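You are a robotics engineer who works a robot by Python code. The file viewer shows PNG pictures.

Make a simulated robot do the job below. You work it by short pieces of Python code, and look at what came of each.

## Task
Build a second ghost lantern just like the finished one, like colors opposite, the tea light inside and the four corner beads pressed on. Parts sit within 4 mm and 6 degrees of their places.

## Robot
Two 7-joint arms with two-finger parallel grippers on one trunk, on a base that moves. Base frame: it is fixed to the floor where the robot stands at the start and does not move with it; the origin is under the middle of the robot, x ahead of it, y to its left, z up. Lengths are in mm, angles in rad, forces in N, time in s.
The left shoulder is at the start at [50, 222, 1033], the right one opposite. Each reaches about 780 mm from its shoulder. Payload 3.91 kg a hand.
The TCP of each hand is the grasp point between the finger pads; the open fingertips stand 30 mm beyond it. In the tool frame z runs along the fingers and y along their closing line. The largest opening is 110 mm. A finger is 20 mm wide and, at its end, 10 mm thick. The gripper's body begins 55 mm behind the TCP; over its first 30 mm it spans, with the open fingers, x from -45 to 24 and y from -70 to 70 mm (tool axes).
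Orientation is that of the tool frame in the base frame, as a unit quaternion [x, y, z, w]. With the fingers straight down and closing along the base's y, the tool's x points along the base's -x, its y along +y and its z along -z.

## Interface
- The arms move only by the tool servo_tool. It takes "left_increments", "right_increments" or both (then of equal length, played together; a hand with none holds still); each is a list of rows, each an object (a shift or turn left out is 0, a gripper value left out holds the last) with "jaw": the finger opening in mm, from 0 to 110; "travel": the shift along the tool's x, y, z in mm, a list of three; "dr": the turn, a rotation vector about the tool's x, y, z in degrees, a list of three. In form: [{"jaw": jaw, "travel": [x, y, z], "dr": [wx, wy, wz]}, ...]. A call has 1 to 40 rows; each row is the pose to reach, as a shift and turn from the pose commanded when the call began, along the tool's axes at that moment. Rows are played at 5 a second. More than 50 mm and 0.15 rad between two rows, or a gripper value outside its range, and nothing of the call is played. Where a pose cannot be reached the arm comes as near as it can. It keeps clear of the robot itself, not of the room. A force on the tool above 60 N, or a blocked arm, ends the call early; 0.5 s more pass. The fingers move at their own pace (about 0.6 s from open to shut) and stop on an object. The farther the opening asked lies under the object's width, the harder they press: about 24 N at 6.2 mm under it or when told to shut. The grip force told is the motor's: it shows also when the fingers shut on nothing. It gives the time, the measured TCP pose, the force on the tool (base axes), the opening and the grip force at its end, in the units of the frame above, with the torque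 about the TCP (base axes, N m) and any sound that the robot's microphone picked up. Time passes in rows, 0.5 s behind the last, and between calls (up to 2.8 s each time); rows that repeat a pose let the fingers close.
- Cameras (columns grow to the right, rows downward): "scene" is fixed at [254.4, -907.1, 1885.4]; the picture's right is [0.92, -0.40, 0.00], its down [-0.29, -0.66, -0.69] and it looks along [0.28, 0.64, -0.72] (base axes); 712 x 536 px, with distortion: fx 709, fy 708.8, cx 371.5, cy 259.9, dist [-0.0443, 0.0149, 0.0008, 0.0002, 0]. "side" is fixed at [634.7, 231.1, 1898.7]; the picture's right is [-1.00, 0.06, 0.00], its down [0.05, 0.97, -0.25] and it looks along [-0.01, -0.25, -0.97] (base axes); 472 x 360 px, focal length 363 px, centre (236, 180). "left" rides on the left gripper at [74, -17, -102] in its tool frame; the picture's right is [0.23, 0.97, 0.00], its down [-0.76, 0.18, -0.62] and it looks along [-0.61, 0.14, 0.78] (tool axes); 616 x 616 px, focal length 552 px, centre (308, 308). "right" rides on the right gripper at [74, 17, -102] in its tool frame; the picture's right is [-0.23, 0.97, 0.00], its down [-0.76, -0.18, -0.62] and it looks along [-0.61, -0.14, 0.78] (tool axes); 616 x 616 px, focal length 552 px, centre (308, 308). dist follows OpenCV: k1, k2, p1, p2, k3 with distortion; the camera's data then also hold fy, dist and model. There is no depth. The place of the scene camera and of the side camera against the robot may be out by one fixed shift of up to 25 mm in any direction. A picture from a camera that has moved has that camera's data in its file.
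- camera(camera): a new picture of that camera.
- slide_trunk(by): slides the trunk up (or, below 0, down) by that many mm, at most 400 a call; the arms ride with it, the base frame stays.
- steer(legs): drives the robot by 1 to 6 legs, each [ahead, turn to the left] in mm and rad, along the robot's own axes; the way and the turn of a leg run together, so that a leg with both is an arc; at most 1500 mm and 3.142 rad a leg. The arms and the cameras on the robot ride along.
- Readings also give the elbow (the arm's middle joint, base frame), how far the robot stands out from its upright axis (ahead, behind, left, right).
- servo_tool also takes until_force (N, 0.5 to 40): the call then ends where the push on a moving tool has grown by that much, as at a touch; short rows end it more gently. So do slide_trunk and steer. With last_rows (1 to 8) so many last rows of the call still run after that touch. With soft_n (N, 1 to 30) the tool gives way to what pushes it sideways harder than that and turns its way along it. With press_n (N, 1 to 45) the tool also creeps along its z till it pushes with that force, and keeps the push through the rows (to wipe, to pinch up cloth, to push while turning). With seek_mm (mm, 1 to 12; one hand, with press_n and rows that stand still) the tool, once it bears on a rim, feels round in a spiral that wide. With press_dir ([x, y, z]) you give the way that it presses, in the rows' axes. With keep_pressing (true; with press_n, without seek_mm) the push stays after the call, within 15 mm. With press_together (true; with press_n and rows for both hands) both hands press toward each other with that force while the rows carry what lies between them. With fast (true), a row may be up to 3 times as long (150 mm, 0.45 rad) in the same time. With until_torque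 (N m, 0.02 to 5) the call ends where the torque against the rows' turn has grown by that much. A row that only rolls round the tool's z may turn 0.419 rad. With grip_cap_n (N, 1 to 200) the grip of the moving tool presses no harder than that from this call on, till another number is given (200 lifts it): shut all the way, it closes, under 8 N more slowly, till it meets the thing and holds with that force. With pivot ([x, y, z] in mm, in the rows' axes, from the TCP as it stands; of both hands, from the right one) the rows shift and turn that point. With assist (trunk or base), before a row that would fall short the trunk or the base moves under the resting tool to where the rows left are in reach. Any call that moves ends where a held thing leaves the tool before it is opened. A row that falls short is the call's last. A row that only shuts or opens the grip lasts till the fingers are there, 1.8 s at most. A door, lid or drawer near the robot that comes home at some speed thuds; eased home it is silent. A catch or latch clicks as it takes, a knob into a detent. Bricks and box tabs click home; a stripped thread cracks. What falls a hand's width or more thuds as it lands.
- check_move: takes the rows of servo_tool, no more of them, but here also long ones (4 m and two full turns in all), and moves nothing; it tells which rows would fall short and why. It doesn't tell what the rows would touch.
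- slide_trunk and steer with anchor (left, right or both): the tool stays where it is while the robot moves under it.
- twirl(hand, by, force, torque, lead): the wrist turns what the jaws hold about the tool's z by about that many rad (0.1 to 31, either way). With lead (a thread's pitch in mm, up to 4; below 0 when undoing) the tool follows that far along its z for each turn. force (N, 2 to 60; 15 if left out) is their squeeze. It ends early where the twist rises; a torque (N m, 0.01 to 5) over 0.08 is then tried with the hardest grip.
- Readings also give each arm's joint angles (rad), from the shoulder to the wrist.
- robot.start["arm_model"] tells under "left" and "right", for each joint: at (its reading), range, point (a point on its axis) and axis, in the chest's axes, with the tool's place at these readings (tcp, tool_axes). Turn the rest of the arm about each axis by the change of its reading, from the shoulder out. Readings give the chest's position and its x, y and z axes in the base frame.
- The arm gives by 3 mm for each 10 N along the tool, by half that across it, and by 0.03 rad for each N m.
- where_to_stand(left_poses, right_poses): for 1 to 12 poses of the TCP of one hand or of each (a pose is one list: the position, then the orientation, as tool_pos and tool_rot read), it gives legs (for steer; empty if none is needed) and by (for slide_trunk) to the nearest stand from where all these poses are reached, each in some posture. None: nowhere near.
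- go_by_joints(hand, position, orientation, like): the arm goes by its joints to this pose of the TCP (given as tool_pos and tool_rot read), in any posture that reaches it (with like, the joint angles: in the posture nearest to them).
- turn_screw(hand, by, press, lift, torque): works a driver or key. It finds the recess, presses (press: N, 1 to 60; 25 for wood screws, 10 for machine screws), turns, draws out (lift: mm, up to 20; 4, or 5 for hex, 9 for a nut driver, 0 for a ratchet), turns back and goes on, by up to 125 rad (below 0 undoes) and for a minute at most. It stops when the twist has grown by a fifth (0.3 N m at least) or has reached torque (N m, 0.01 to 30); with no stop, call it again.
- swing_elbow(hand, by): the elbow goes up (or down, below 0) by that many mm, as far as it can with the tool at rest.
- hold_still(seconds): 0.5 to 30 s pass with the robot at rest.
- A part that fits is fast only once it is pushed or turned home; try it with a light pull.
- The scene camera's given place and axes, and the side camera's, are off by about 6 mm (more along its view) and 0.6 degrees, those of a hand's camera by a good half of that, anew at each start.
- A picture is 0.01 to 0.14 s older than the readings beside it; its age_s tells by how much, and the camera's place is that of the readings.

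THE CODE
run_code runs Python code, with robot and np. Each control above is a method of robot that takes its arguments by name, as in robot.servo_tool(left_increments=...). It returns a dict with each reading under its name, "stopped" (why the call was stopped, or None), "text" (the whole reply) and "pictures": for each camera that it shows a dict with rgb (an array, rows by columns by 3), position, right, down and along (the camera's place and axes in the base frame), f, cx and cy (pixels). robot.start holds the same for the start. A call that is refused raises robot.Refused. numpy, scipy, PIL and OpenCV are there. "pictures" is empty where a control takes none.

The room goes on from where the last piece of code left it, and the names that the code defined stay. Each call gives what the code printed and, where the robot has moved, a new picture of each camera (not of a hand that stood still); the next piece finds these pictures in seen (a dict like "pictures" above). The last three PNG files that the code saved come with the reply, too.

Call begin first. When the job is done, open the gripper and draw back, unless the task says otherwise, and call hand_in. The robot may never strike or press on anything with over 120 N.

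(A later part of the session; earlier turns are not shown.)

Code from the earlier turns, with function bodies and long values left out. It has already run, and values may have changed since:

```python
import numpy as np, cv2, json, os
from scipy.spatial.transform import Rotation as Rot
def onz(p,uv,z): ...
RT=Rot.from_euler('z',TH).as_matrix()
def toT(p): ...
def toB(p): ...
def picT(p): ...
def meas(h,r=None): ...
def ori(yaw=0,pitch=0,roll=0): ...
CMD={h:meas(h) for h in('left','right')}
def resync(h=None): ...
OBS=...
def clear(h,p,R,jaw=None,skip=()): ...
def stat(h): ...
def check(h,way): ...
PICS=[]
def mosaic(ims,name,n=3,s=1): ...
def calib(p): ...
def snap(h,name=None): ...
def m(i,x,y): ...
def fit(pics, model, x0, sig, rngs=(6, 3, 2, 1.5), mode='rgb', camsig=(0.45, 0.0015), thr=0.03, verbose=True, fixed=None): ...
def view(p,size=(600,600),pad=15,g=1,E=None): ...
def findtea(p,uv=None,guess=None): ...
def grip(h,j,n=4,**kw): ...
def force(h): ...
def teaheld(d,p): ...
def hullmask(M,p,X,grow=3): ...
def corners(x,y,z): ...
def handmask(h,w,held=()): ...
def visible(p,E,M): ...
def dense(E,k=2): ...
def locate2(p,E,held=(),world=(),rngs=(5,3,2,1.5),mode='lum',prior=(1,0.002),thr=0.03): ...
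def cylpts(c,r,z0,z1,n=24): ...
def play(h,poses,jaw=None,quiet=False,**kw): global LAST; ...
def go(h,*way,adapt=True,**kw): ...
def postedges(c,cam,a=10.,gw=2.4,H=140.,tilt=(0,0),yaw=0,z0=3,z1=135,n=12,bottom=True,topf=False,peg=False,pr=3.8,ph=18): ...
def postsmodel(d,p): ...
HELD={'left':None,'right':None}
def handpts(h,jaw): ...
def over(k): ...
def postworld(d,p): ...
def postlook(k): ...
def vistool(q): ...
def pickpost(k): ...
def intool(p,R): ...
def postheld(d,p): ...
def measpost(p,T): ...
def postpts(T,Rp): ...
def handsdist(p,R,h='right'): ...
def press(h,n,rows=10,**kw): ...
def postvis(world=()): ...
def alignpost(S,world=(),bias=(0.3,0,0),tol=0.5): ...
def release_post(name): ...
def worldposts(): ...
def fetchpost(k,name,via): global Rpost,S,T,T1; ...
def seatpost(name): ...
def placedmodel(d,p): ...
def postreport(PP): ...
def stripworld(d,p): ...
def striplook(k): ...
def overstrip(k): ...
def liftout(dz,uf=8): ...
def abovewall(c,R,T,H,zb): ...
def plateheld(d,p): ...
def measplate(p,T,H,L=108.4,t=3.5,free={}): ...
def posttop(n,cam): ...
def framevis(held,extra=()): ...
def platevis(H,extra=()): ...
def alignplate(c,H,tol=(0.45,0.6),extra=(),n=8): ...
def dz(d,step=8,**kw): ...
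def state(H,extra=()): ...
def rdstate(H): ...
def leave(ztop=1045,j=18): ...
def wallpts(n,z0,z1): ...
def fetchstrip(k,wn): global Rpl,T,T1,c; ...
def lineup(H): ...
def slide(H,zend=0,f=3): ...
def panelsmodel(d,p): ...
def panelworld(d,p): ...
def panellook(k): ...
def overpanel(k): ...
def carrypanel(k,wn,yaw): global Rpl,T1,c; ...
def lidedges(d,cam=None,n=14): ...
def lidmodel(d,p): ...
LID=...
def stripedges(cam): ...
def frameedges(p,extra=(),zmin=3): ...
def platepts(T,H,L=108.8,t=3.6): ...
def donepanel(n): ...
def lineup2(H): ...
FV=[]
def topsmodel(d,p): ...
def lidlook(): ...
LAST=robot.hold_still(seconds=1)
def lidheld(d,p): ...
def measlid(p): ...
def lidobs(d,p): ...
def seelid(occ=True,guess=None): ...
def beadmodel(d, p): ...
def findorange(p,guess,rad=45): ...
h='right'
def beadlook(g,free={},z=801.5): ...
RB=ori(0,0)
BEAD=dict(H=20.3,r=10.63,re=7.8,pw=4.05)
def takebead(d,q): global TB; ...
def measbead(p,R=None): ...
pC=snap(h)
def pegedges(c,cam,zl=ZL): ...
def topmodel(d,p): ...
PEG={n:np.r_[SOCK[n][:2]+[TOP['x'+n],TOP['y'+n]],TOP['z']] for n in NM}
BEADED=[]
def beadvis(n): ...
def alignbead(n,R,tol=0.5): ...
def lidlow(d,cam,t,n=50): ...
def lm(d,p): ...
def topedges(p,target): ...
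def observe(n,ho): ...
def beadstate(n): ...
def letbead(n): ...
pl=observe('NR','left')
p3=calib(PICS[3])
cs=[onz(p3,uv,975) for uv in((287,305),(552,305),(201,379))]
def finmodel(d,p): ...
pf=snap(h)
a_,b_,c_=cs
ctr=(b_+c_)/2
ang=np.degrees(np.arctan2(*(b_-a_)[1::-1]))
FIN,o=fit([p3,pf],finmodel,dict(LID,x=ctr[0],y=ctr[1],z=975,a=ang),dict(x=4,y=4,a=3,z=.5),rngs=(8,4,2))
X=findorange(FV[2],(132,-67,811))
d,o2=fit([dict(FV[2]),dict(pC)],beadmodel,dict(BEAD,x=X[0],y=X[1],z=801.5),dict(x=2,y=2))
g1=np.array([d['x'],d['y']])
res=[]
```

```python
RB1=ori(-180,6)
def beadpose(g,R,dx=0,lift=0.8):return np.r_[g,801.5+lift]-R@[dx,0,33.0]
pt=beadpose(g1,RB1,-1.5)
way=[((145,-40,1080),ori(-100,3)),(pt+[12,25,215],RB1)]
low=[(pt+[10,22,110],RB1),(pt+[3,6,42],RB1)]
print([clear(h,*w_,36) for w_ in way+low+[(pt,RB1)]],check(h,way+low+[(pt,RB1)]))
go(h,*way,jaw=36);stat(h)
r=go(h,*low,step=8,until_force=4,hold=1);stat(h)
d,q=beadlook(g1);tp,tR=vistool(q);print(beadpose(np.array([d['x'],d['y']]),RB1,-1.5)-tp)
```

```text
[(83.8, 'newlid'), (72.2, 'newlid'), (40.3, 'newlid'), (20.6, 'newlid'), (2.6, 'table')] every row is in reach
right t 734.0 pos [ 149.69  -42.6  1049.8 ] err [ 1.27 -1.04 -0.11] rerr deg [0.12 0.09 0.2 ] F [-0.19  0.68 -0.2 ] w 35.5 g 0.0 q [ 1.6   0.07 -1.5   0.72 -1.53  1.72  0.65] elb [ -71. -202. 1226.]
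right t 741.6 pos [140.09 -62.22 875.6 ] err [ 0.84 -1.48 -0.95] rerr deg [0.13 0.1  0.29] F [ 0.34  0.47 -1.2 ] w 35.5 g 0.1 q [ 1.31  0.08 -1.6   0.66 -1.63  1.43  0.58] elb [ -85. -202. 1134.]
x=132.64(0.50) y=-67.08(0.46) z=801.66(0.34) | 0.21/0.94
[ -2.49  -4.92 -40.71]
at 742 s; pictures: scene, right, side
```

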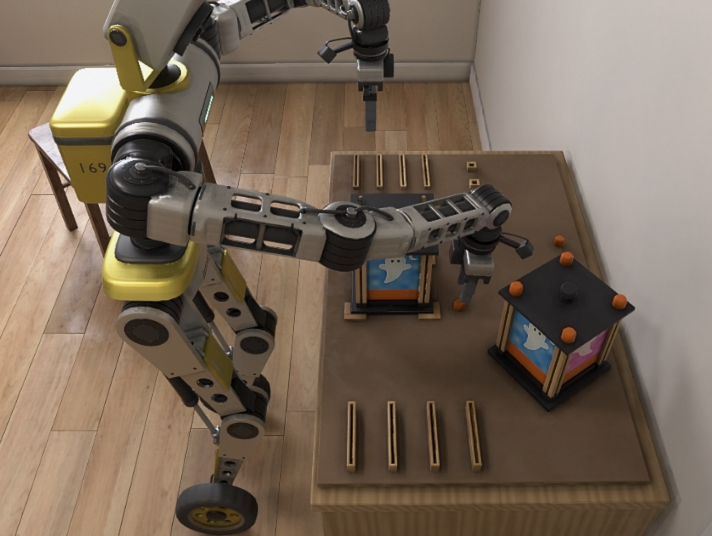

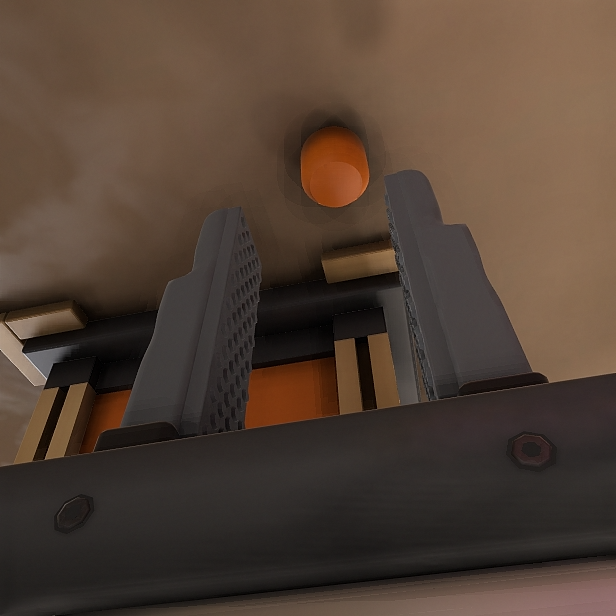

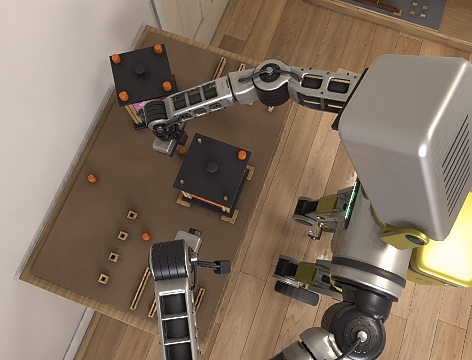

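```python
e=beadpose(np.array([d['x'],d['y']]),RB1,-1.5)-tp
p0=CMD[h][0]
r=go(h,(p0+[e[0],e[1],-14],RB1),(p0+e+[0,0,.5],RB1),step=7,until_force=4,hold=1,margin=1.5,adapt=False);stat(h)
if r['stopped']:raise RuntimeError('touch')
g1=np.array([d['x'],d['y']])
for it in range(4):
    d,q=beadlook(g1);tp,tR=vistool(q);e=beadpose(np.array([d['x'],d['y']]),RB1,-1.5)-tp;print(e)
    if np.abs(e).max()<1.3:break
    play(h,[(CMD[h][0]+0.7*e,CMD[h][1])]*2)
takebead(d,q);HELD[h]=(cylpts((0,0),10.6,0,20)@RB1)+TB
p0=CMD[h][0]
r=go(h,(p0+[10,22,70],RB1),(np.r_[p0[:2]+[12,25],1065],RB1),step=10,until_force=4,hold=1);stat(h)
TB1,db,ob=measbead(snap(h),RB1);print(TB,TB1)
q=alignbead('FR',RB1)
```

```text
right t 744.1 pos [137.18 -63.81 835.1 ] err [ 0.43  1.85 -1.25] rerr deg [-0.07 -0.04 -0.07] F [-0.16 -0.39 -0.1 ] w 35.5 g 0.0 q [ 1.25  0.03 -1.61  0.54 -1.65  1.36  0.53] elb [ -89. -189. 1113.]
x=132.88(0.50) y=-66.45(0.45) z=801.53(0.32) | 0.36/0.96
[ 0.66 -2.05 -1.23]
x=133.18(0.50) y=-66.46(0.45) z=801.53(0.32) | 0.33/0.98
[ 0.53 -0.67 -1.29]
grip 20.1 24.2 F [-0.04  0.01 -0.1 ]
right t 756.5 pos [ 149.    -41.27 1065.8 ] err [-0.15  0.58  0.56] rerr deg [-0.05 -0.03 -0.06] F [ 0.43  0.51 -0.2 ] w 20.1 g 23.5 q [ 1.63  0.05 -1.5   0.69 -1.52  1.75  0.65] elb [ -71. -195. 1225.]
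x=-5.12(0.19) y=0.30(0.15) z=-34.53(0.24) tx=0.48(0.46) ty=0.37(0.36) | 0.34/0.94
[-0.75  0.65 34.99] [-1.48 -0.3  34.87]
[-0.48 -1.28 -4.19] 0.21650298465875006 204
  e [  0.56  -0.73 -13.97] res 0.21 n 195 [-0.02 -0.3   1.54]
  e [ -0.58   0.36 -15.1 ] res 0.20 n 199 [-0.3   0.45  0.79]
  e [  0.5    0.29 -15.21] res 0.21 n 197 [0.31 0.07 1.45]
  e [ -0.49   1.35 -15.1 ] res 0.21 n 197 [-0.29  0.04  1.67]
  e [ -0.59  -0.68 -15.24] res 0.22 n 197 [-0.91 -0.41  1.04]
  e [  0.55   0.29 -15.17] res 0.19 n 196 [0.1  0.26 1.48]
  e [ -0.56   0.45 -15.14] res 0.22 n 201 [0.18 0.07 1.74]
  e [  0.48   0.26 -15.12] res 0.20 n 197 [ 0.1  -0.17  2.02]
at 763 s; pictures: scene, right, side, a.png
```

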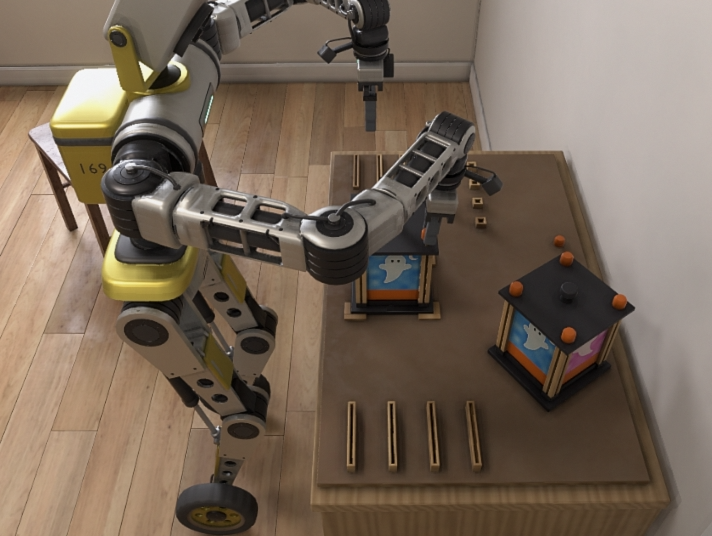

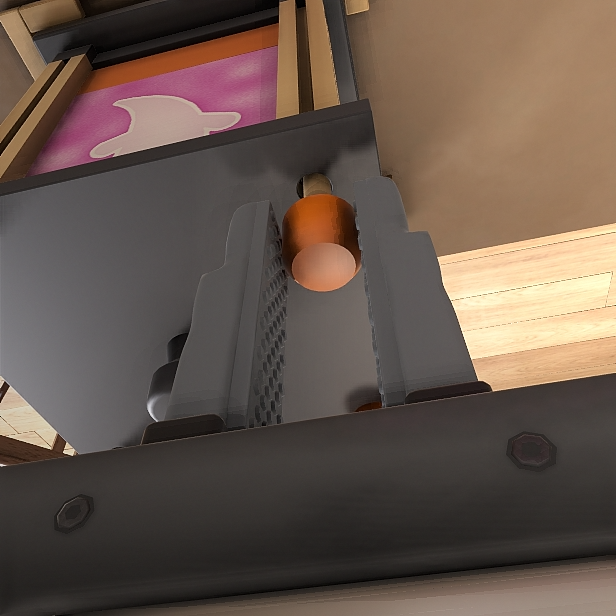

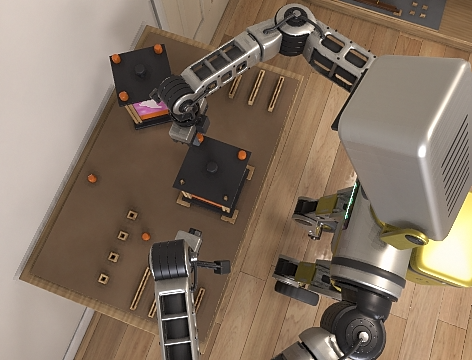

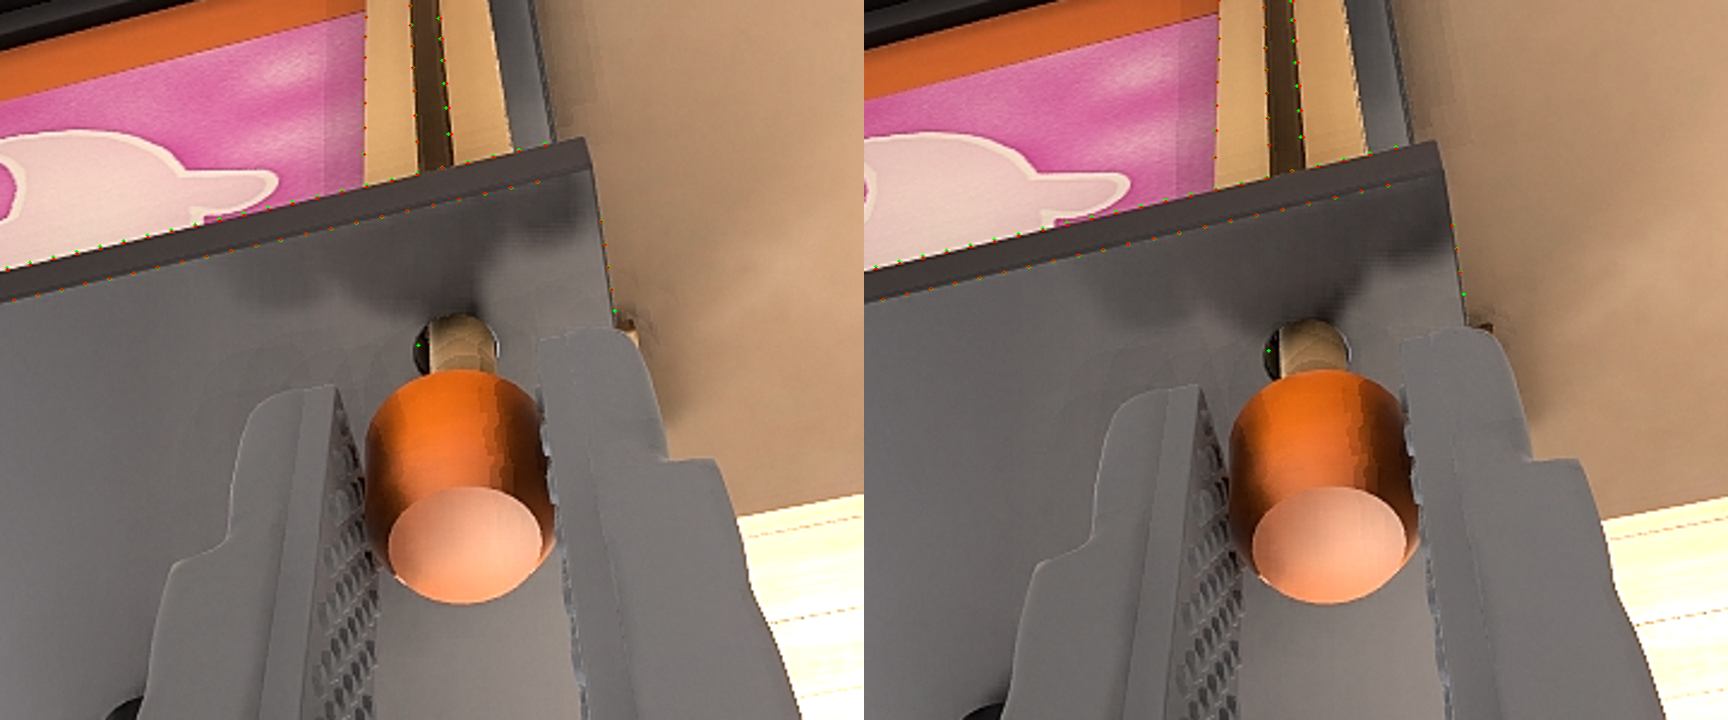

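```python
def beadstate(n,R):
    b,q=beadvis(n);t2,db,ob=measbead(q,R);tp,tR=q['vis'];rd=(meas(h)[0]+meas(h)[1]@t2-PEG[n])[2]
    print('t',LAST['time'],'bottom',tp+tR@t2-PEG[n],'rd %.2f'%rd,'F',force(h),np.array(LAST[h+'_contact_force'])@RT);return rd
def pressbead(n,R):
    r=press(h,4,14);z=beadstate(n,R)
    if z>4:raise RuntimeError('not on')
    press(h,15,8);z=beadstate(n,R);press(h,1.5,10);letbead(n)
pressbead('FR',RB1)
```

```text
!! None | ['heard: snap']
x=-4.84(0.18) y=0.26(0.13) z=-34.49(0.24) tx=0.37(0.43) ty=-0.22(0.32) | 0.31/0.97
t 765.7 bottom [-0.09  0.1  -1.91] rd -1.09 F [ 0.38 -0.04  0.83] [1.13 0.16 5.  ]
x=-5.69(0.20) y=0.54(0.15) z=-34.53(0.28) tx=0.33(0.48) ty=-0.83(0.37) | 0.34/0.80
t 767.5 bottom [-0.75  0.23 -3.45] rd -1.53 F [ 0.76 -0.66 12.85] [ 0.84 -0.18 13.8 ]
grip 36.0 0.1 F [ 0.37  0.1  -0.16]
at 772 s; pictures: scene, right, side
```

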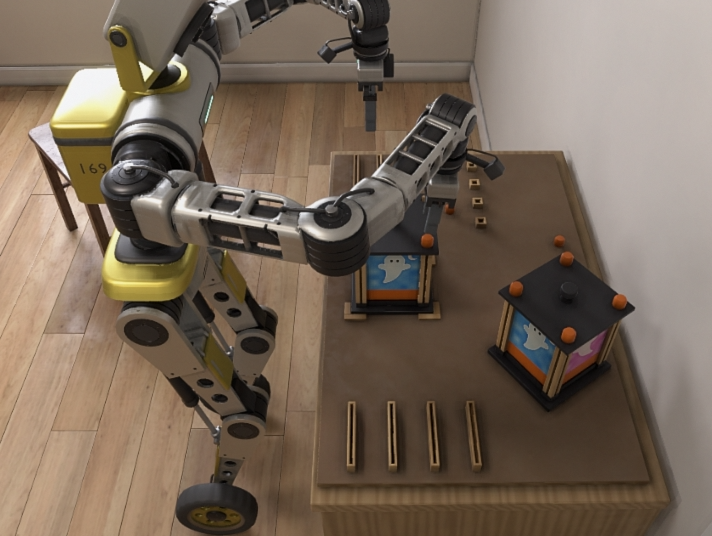

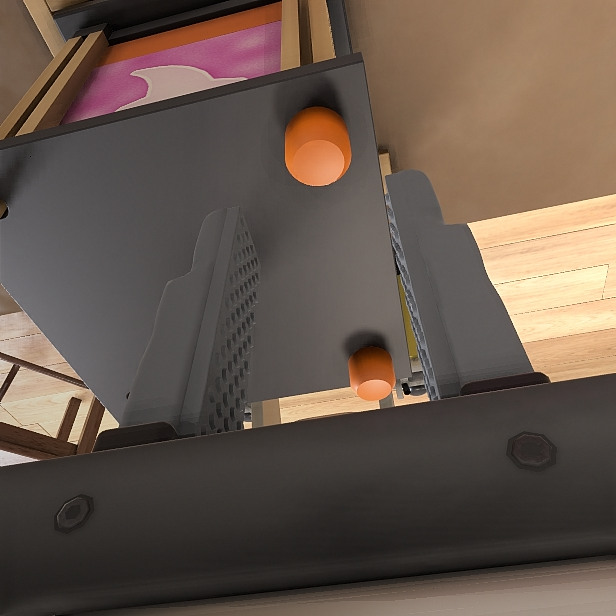

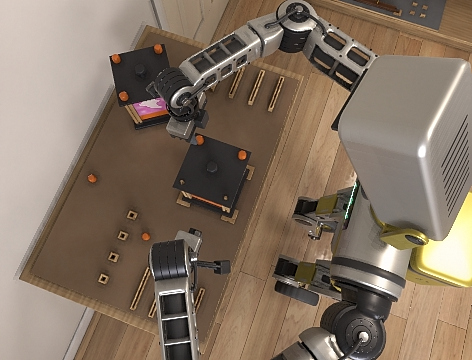

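```python
go('right',((20,-150,1100),ori(-110,0)),((-70,-320,1090),ori(-30,0)),jaw=110)
h='left'
go(h,((110,215,960),RB),jaw=38,hold=1)
d,q=beadlook(np.array([135.,215]));g2=np.array([d['x'],d['y']]);OBS.pop('b2')
def fetchbead(g,R,dx=0):
    pt=beadpose(g,R,dx,0.3)
    go(h,(pt+[0,0,42],R),jaw=38,hold=1,step=20)
    d,q=beadlook(g);tp,tR=vistool(q);g=np.array([d['x'],d['y']]);e=beadpose(g,R,dx,0.3)-tp;print(e)
    if np.abs(e[:2]).max()>5:raise RuntimeError('bead moved')
    p0=CMD[h][0]
    r=go(h,(p0+[e[0],e[1],-14],R),(p0+e+[0,0,.5],R),step=7,until_force=4,hold=1,margin=0.5,adapt=False);stat(h)
    if r['stopped']:raise RuntimeError('touch')
    for it in range(4):
        d,q=beadlook(g);tp,tR=vistool(q);e=beadpose(np.array([d['x'],d['y']]),R,dx,0.3)-tp;print(e)
        if np.abs(e).max()<1.2:break
        play(h,[(CMD[h][0]+0.7*e,CMD[h][1])]*2)
    takebead(d,q);HELD[h]=(cylpts((0,0),10.6,0,20)@R)+TB
fetchbead(g2,RB)
go(h,((g2[0]-20,g2[1],1060),RB),((-40,100,1075),RB),hold=1)
TB1,db,ob=measbead(snap(h),RB);print(TB,TB1)
q=alignbead('NL',RB,0.56)
```

```text
x=134.01(0.55) y=214.11(0.50) z=801.64(0.38) | 0.29/0.98
x=133.09(0.49) y=214.77(0.46) z=801.84(0.35) | 0.28/0.98
[ -1.06   0.2  -43.04]
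left t 783.8 pos [133.56 211.45 834.8 ] err [ 0.68 -3.26  0.06] rerr deg [ 0.05 -0.22  0.31] F [-0.3  0.2 -0.3] w 38.4 g 0.1 q [ 1.22  0.41 -1.56  0.96 -1.77  1.28 -2.56] elb [-108.  347. 1112.]
x=132.93(0.48) y=214.29(0.45) z=801.48(0.33) | 0.29/0.96
[-0.07  1.16 -0.78]
grip 19.2 24.2 F [-0.19 -0.19  0.03]
x=0.22(0.16) y=0.12(0.15) z=-34.06(0.25) tx=0.70(0.42) ty=0.73(0.31) | 0.14/0.97
[ 0.12  1.12 34.1 ] [-0.22  0.12 34.06]
[ 0.72  1.13 -6.19] 0.15315847075100514 167
  e [ -0.27  -0.44 -13.99] res 0.19 n 157 [-0.15 -0.26  1.45]
at 792 s; pictures: scene, right, left, side, a.png
```

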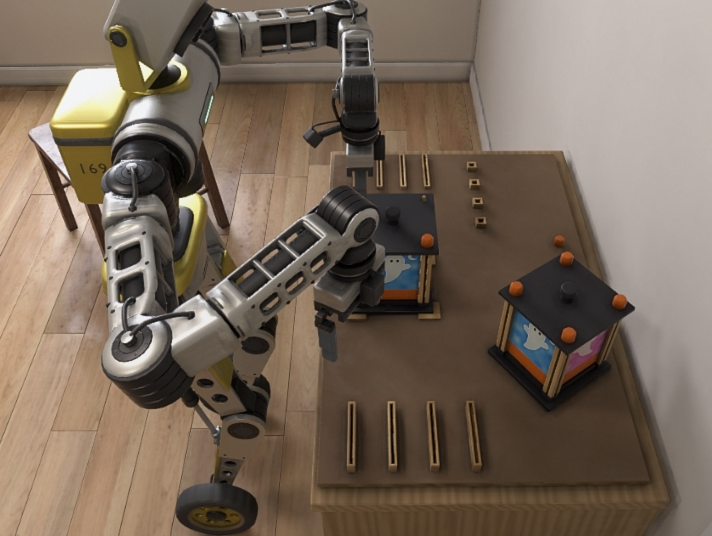

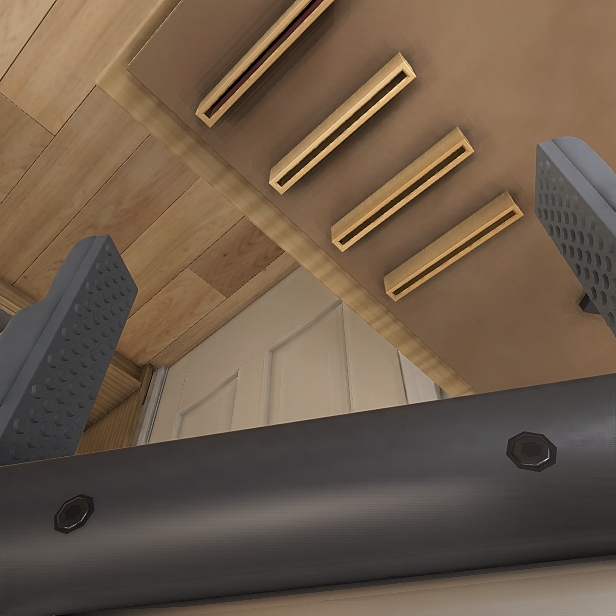

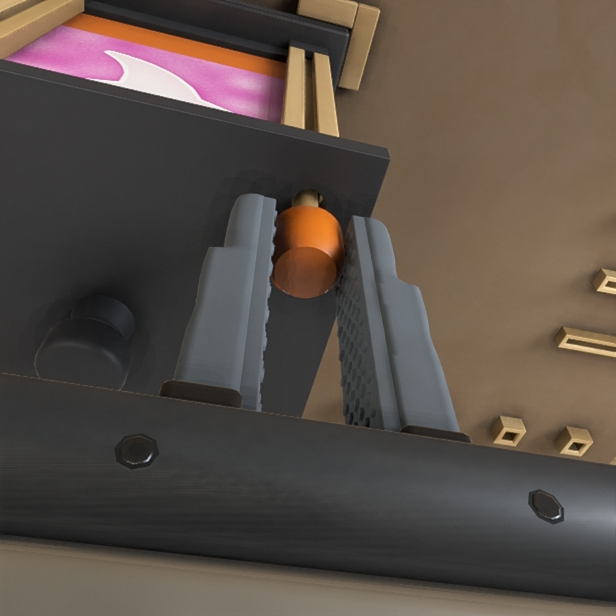

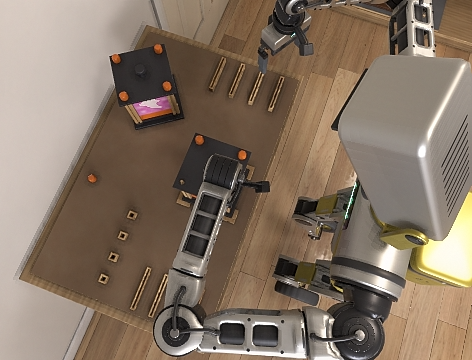

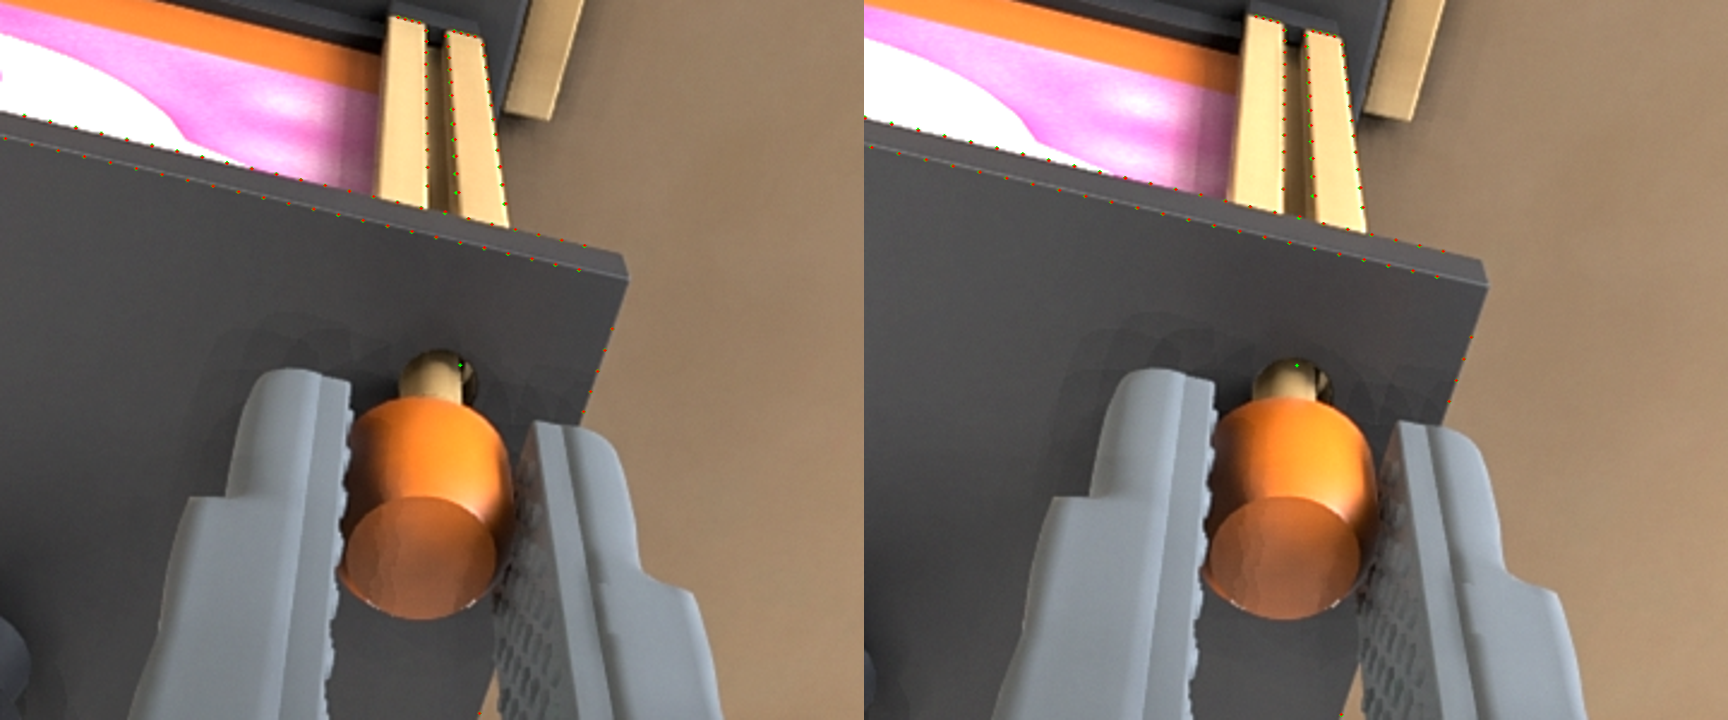

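```python
pressbead('NL',RB)
go(h,((120,160,1060),ori(-10,15)),jaw=80,hold=1)
d,q=beadlook(np.array([362.,110]));g3=np.array([d['x'],d['y']])
def bpose(p,R):return [float(v) for v in toB(p)]+[float(v) for v in Rot.from_matrix(RT@R).as_quat()]
for pit in(0,10,20,30,45):
    R=ori(-8,pit);pt=np.r_[g3,811.5]-R@[0,0,22]
    print(pit,robot.where_to_stand(left_poses=[bpose(pt,R),bpose(pt+[0,0,60],R)])['text'])
print(LAST['text'])
```

```text
!! None | ['heard: snap']
x=0.05(0.16) y=0.08(0.14) z=-33.78(0.26) tx=0.72(0.44) ty=0.86(0.32) | 0.13/0.93
t 795.2 bottom [-0.74  0.01 -0.88] rd 0.03 F [-0.16  0.02  1.12] [-0.76 -0.76  4.8 ]
x=-0.06(0.16) y=0.15(0.14) z=-33.80(0.26) tx=0.93(0.45) ty=1.49(0.32) | 0.16/0.93
t 797.0 bottom [-0.52 -0.02 -1.41] rd 0.71 F [-1.04  0.75 13.5 ] [-1.17  0.69 15.8 ]
grip 36.2 0.1 F [0.27 0.13 0.24]
x=360.29(1.00) y=111.12(0.69) z=801.44(0.39) | 0.15/0.98
0 legs: None
by: None
10 legs: None
by: None
20 legs: None
by: None
30 legs: [[-75.0, 0.0], [0.0, -1.047]]
by: -200.0
45 legs: [[-75.0, 0.0], [0.0, -1.047]]
by: -200.0
time: 803.4
left_tool_pos: [850.2, 59.3, 1061.8]
left_tool_rot: [0.286, 0.949, -0.039, 0.124]
left_contact_force: [0.0, 0.3, 0.2]
left_ft_torque: [0.01, 0.0, 0.02]
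left_width: 80.5
left_grip_force: 0.1
left_joint angles: [1.55, 0.569, -1.422, 1.529, -1.775, 1.52, -2.368]
left_elbow: [728.8, 362.6, 1207.0]
right_tool_pos: [487.9, -303.7, 1091.0]
right_tool_rot: [0.45, 0.893, 0.0, 0.001]
right_contact_force: [-0.3, -0.4, 1.1]
right_ft_torque: [-0.03, 0.02, 0.01]
right_width: 110.2
right_grip_force: 0.0
right_joint angles: [1.538, 1.374, -1.274, 2.075, -1.449, 1.805, -1.902]
right_elbow: [216.4, -371.4, 1210.8]
left joints allow a turn about the tool's z of: [0.524, -5.585]
trunk travel left (down, up): [-450.0, 33.0]
robot x, y, heading: [302.5, 148.8, -0.405]
stands out: [571.0, 293.0, 432.0, 575.0]
chest position: [301.2, 149.3, 1209.0]
chest axes: [[0.9181, -0.3963, 0.0], [0.3963, 0.9181, 0.0001], [0.0, -0.0001, 1.0]]
stops so far: 1
at 803 s; pictures: scene, left, side
```

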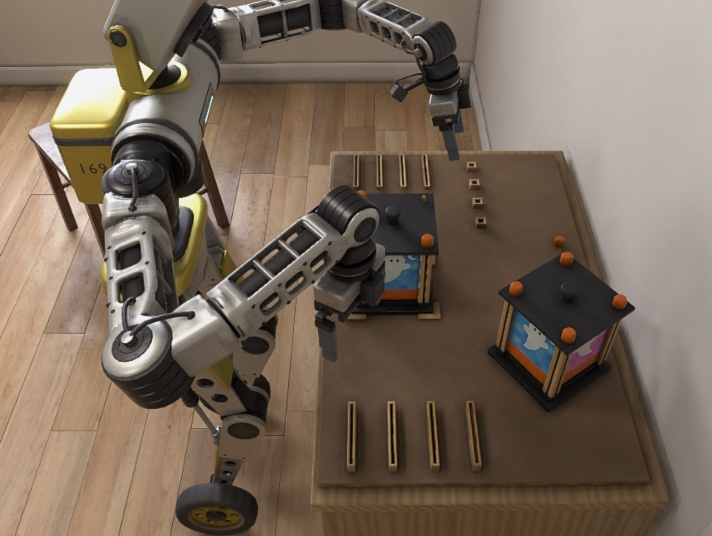

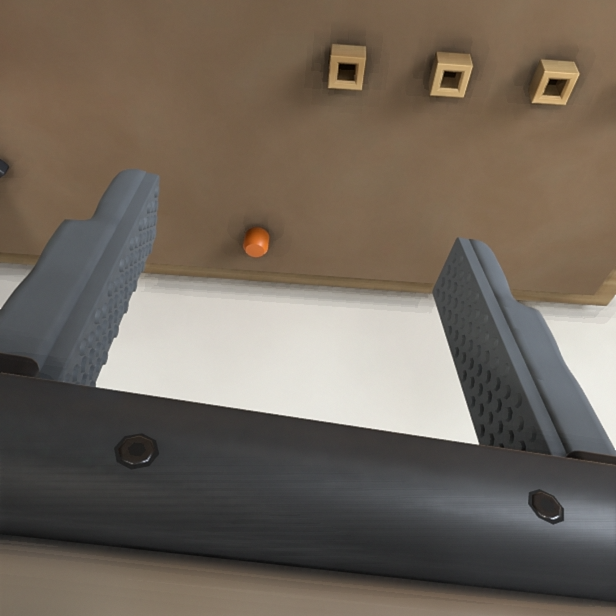

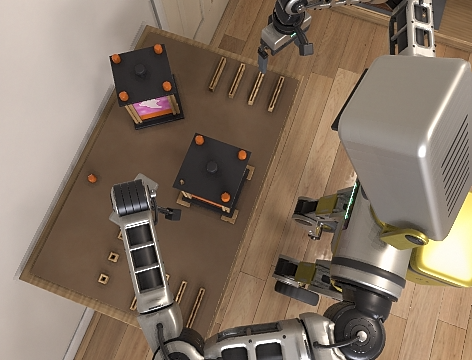

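```python
from PIL import Image
for c in ['scene','side']:
    r=robot.camera(camera=c); Image.fromarray(r['pictures'][c]['rgb']).resize((r['pictures'][c]['rgb'].shape[1]*2,r['pictures'][c]['rgb'].shape[0]*2),Image.LANCZOS).save(c+'.png')
```

```text
at 803 s; pictures: scene.png, side.png
```

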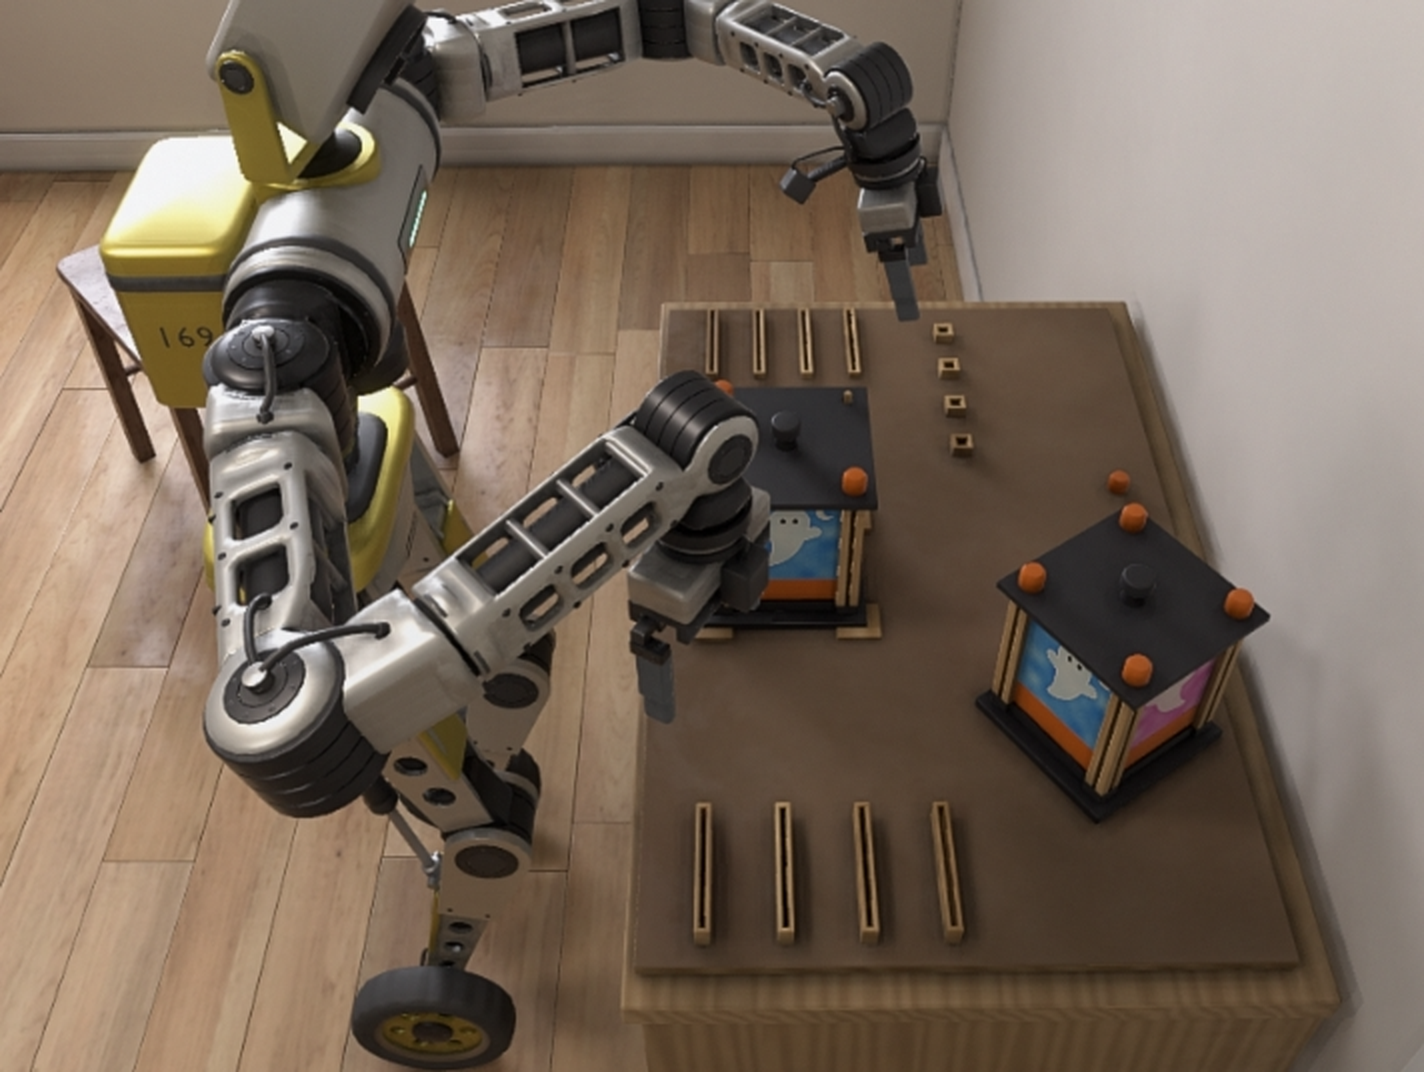

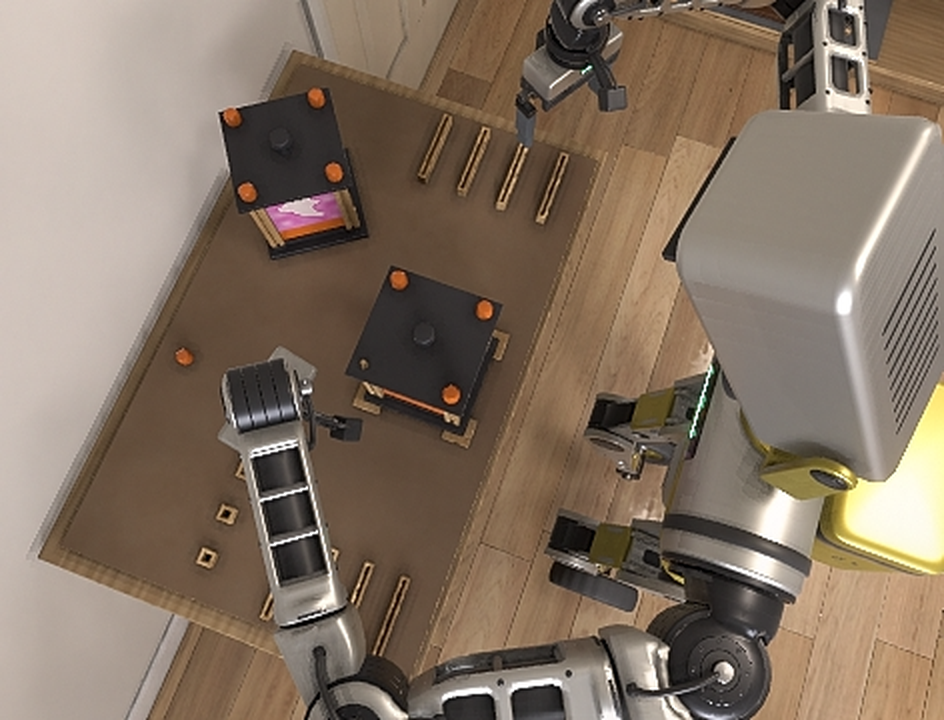

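```python
print(BEAD)
sc=picT(robot.camera(camera='scene')['pictures']['scene']);sd=picT(robot.camera(camera='side')['pictures']['side'])
for z in (80,100,120):print('right wheel hub',onz(sc,np.array([432,1032])/2,z))
for z in (100,160,200):print('left wheel',onz(sd,np.array([552,572])/2,z),onz(sd,np.array([636,603])/2,z))
def tri(a,ua,b,ub):
    A0=onz(a,ua,0);A1=onz(a,ua,1000);B0=onz(b,ub,0);B1=onz(b,ub,1000)
    t=np.linalg.lstsq(np.c_[A1-A0,-(B1-B0)],B0-A0,rcond=None)[0];P=A0+t[0]*(A1-A0);Q=B0+t[1]*(B1-B0);return (P+Q)/2,np.linalg.norm(P-Q)
print('right knee',tri(sc,np.array([487,860])/2,sd,np.array([598,438])/2))
print('table corners',onz(sc,np.array([622,1008])/2,798),onz(sc,np.array([660,303])/2,798),onz(sd,np.array([603,158])/2,798))
Image.fromarray(sd['rgb'][150:360,220:472]).resize((252*5,210*5),Image.LANCZOS).save('a.png')
Image.fromarray(sc['rgb'][200:536,100:400]).resize((300*3,336*3),Image.LANCZOS).save('b.png')
```

```text
{'H': 20.3, 'r': 10.63, 're': 7.8, 'pw': 4.05}
right wheel hub [-452.63 -164.27   80.  ]
right wheel hub [-448.11 -173.15  100.  ]
right wheel hub [-443.58 -182.03  120.  ]
left wheel [-343.85  214.44  100.  ] [-552.04  212.68  100.  ]
left wheel [-337.27  214.96  160.  ] [-538.51  213.25  160.  ]
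left wheel [-332.88  215.3   200.  ] [-529.5   213.63  200.  ]
right knee (array([-335.04,  -77.37,  371.23]), np.float64(32.80938262716888))
table corners [-140.24 -462.63  798.  ] [-145.32  457.55  798.  ] [-133.91 -446.53  798.  ]
at 803 s; pictures: a.png, b.png
```

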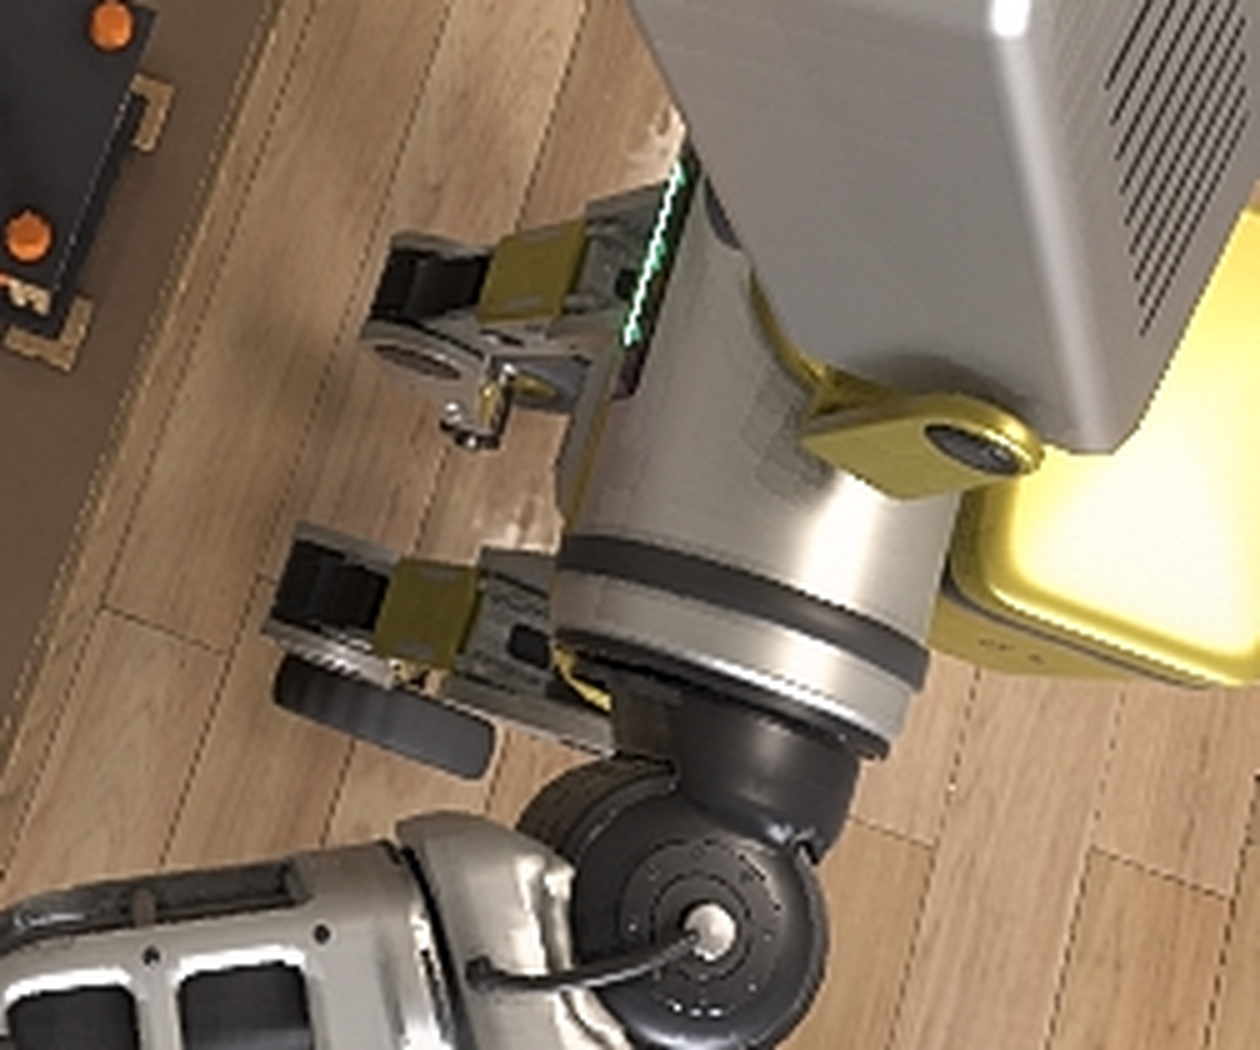

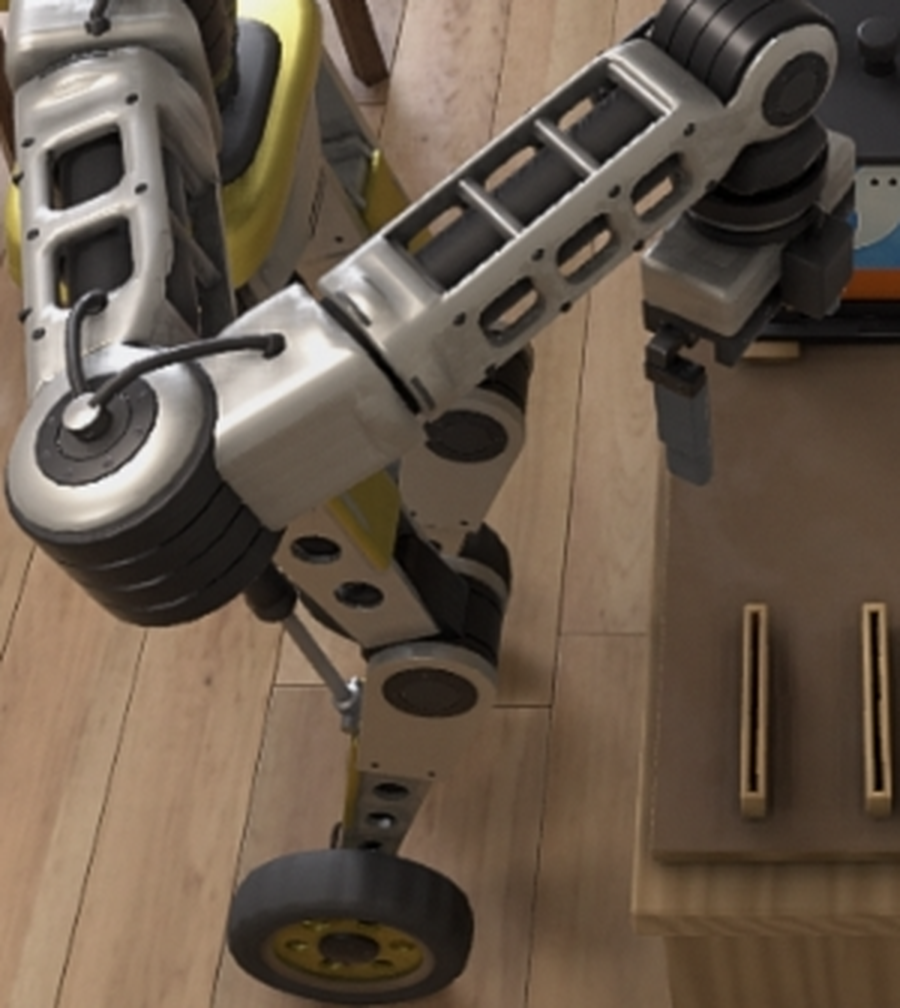

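```python
for uv in [(145,460),(452,452),(205,520)]:print('stool foot',onz(sc,np.array(uv)/2,0))
print('stool corner',onz(sc,np.array([58,265])/2,450))
for uv in [(660,20),(800,70),(930,110)]:print('furn',onz(sd,np.array(uv)/2,0))
print('elbows',toT(LAST['left_elbow']),toT(LAST['right_elbow']))
go('left',((120,160,1110),ori(-10,15)),hold=1);stat('left')
```

```text
stool foot [-1200.67  1012.74     0.  ]
stool foot [-604.81 1032.77    0.  ]
stool foot [-1040.11   850.76    -0.  ]
stool corner [-1221.16  1028.38   450.  ]
furn [ -146.45 -1449.34     0.  ]
furn [ -593.5  -1424.41     0.  ]
furn [ -988.66 -1423.61     0.  ]
elbows [-112.32  387.87 1207.  ] [-291.43 -489.18 1210.8 ]
left t 804.2 pos [ 117.85  160.86 1109.4 ] err [-1.51  0.6  -0.42] rerr deg [-0.12 -0.02 -0.15] F [-0.57  0.3   0.  ] w 80.5 g 0.2 q [ 1.63  0.56 -1.38  1.51 -1.71  1.61 -2.39] elb [-109.  386. 1230.]
at 804 s; pictures: scene, left, side
```

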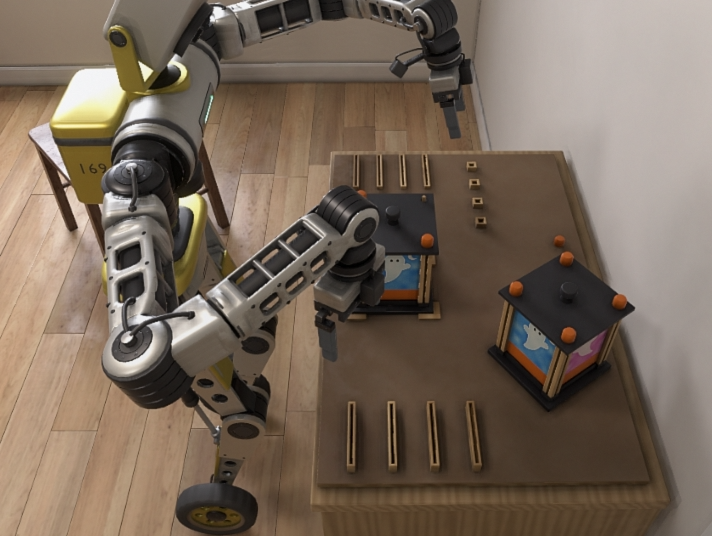

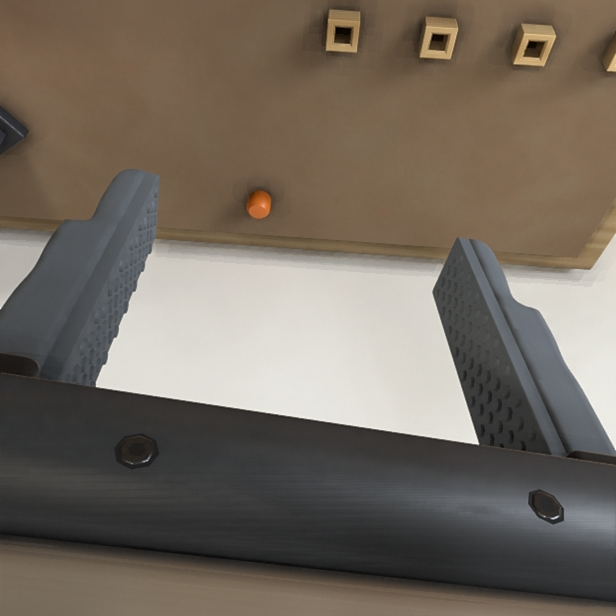

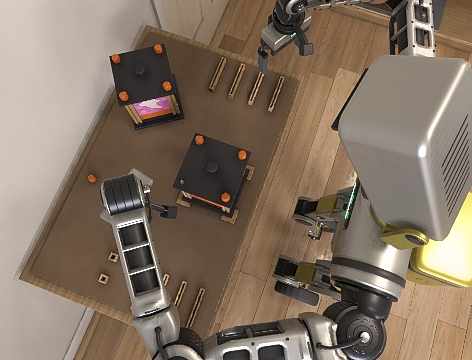

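```python
r=robot.steer(legs=[[0,-0.4]],anchor='left');LAST=r;resync();print(r['text']);stat('left');stat('right')
print(toT([*r['robot x, y, heading'][:2],0]) if 'robot x, y, heading' in r else r.keys())
```

```text
time: 808.4
left_tool_pos: [851.5, 64.0, 1109.0]
left_tool_rot: [0.285, 0.95, -0.039, 0.123]
left_contact_force: [0.0, 0.0, -0.3]
left_ft_torque: [0.0, 0.01, -0.03]
left_width: 80.5
left_grip_force: 0.1
left_joint angles: [1.593, 1.213, -1.311, 1.913, -1.674, 1.67, -2.243]
left_elbow: [777.7, 366.1, 1215.9]
right_tool_pos: [298.1, -342.0, 1091.8]
right_tool_rot: [0.617, 0.787, -0.001, 0.001]
right_contact_force: [0.3, 0.3, -0.5]
right_ft_torque: [-0.01, -0.03, -0.04]
right_width: 110.2
right_grip_force: 0.0
right_joint angles: [1.527, 1.374, -1.264, 2.075, -1.45, 1.806, -1.901]
right_elbow: [20.9, -299.7, 1207.4]
trunk travel left (down, up): [-450.0, 32.0]
robot x, y, heading: [303.4, 149.4, -0.807]
stands out: [474.0, 293.0, 560.0, 575.0]
chest position: [301.3, 149.4, 1209.0]
chest axes: [[0.6938, -0.7201, 0.0], [0.7201, 0.6938, -0.0001], [0.0001, 0.0, 1.0]]
stops so far: 1
left t 808.4 pos [ 118.79  162.47 1109.  ] err [0. 0. 0.] rerr deg [0. 0. 0.] F [ 0.   0.  -0.3] w 80.5 g 0.1 q [ 1.59  1.21 -1.31  1.91 -1.67  1.67 -2.24] elb [ -69.  410. 1216.]
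right t 808.4 pos [-228.1  -429.78 1091.8 ] err [0. 0. 0.] rerr deg [0. 0. 0.] F [ 0.16  0.39 -0.5 ] w 110.2 g 0.0 q [ 1.53  1.37 -1.26  2.08 -1.45  1.81 -1.9 ] elb [-499. -501. 1207.]
[-418.21   23.39    0.  ]
at 808 s; pictures: scene, right, side
```

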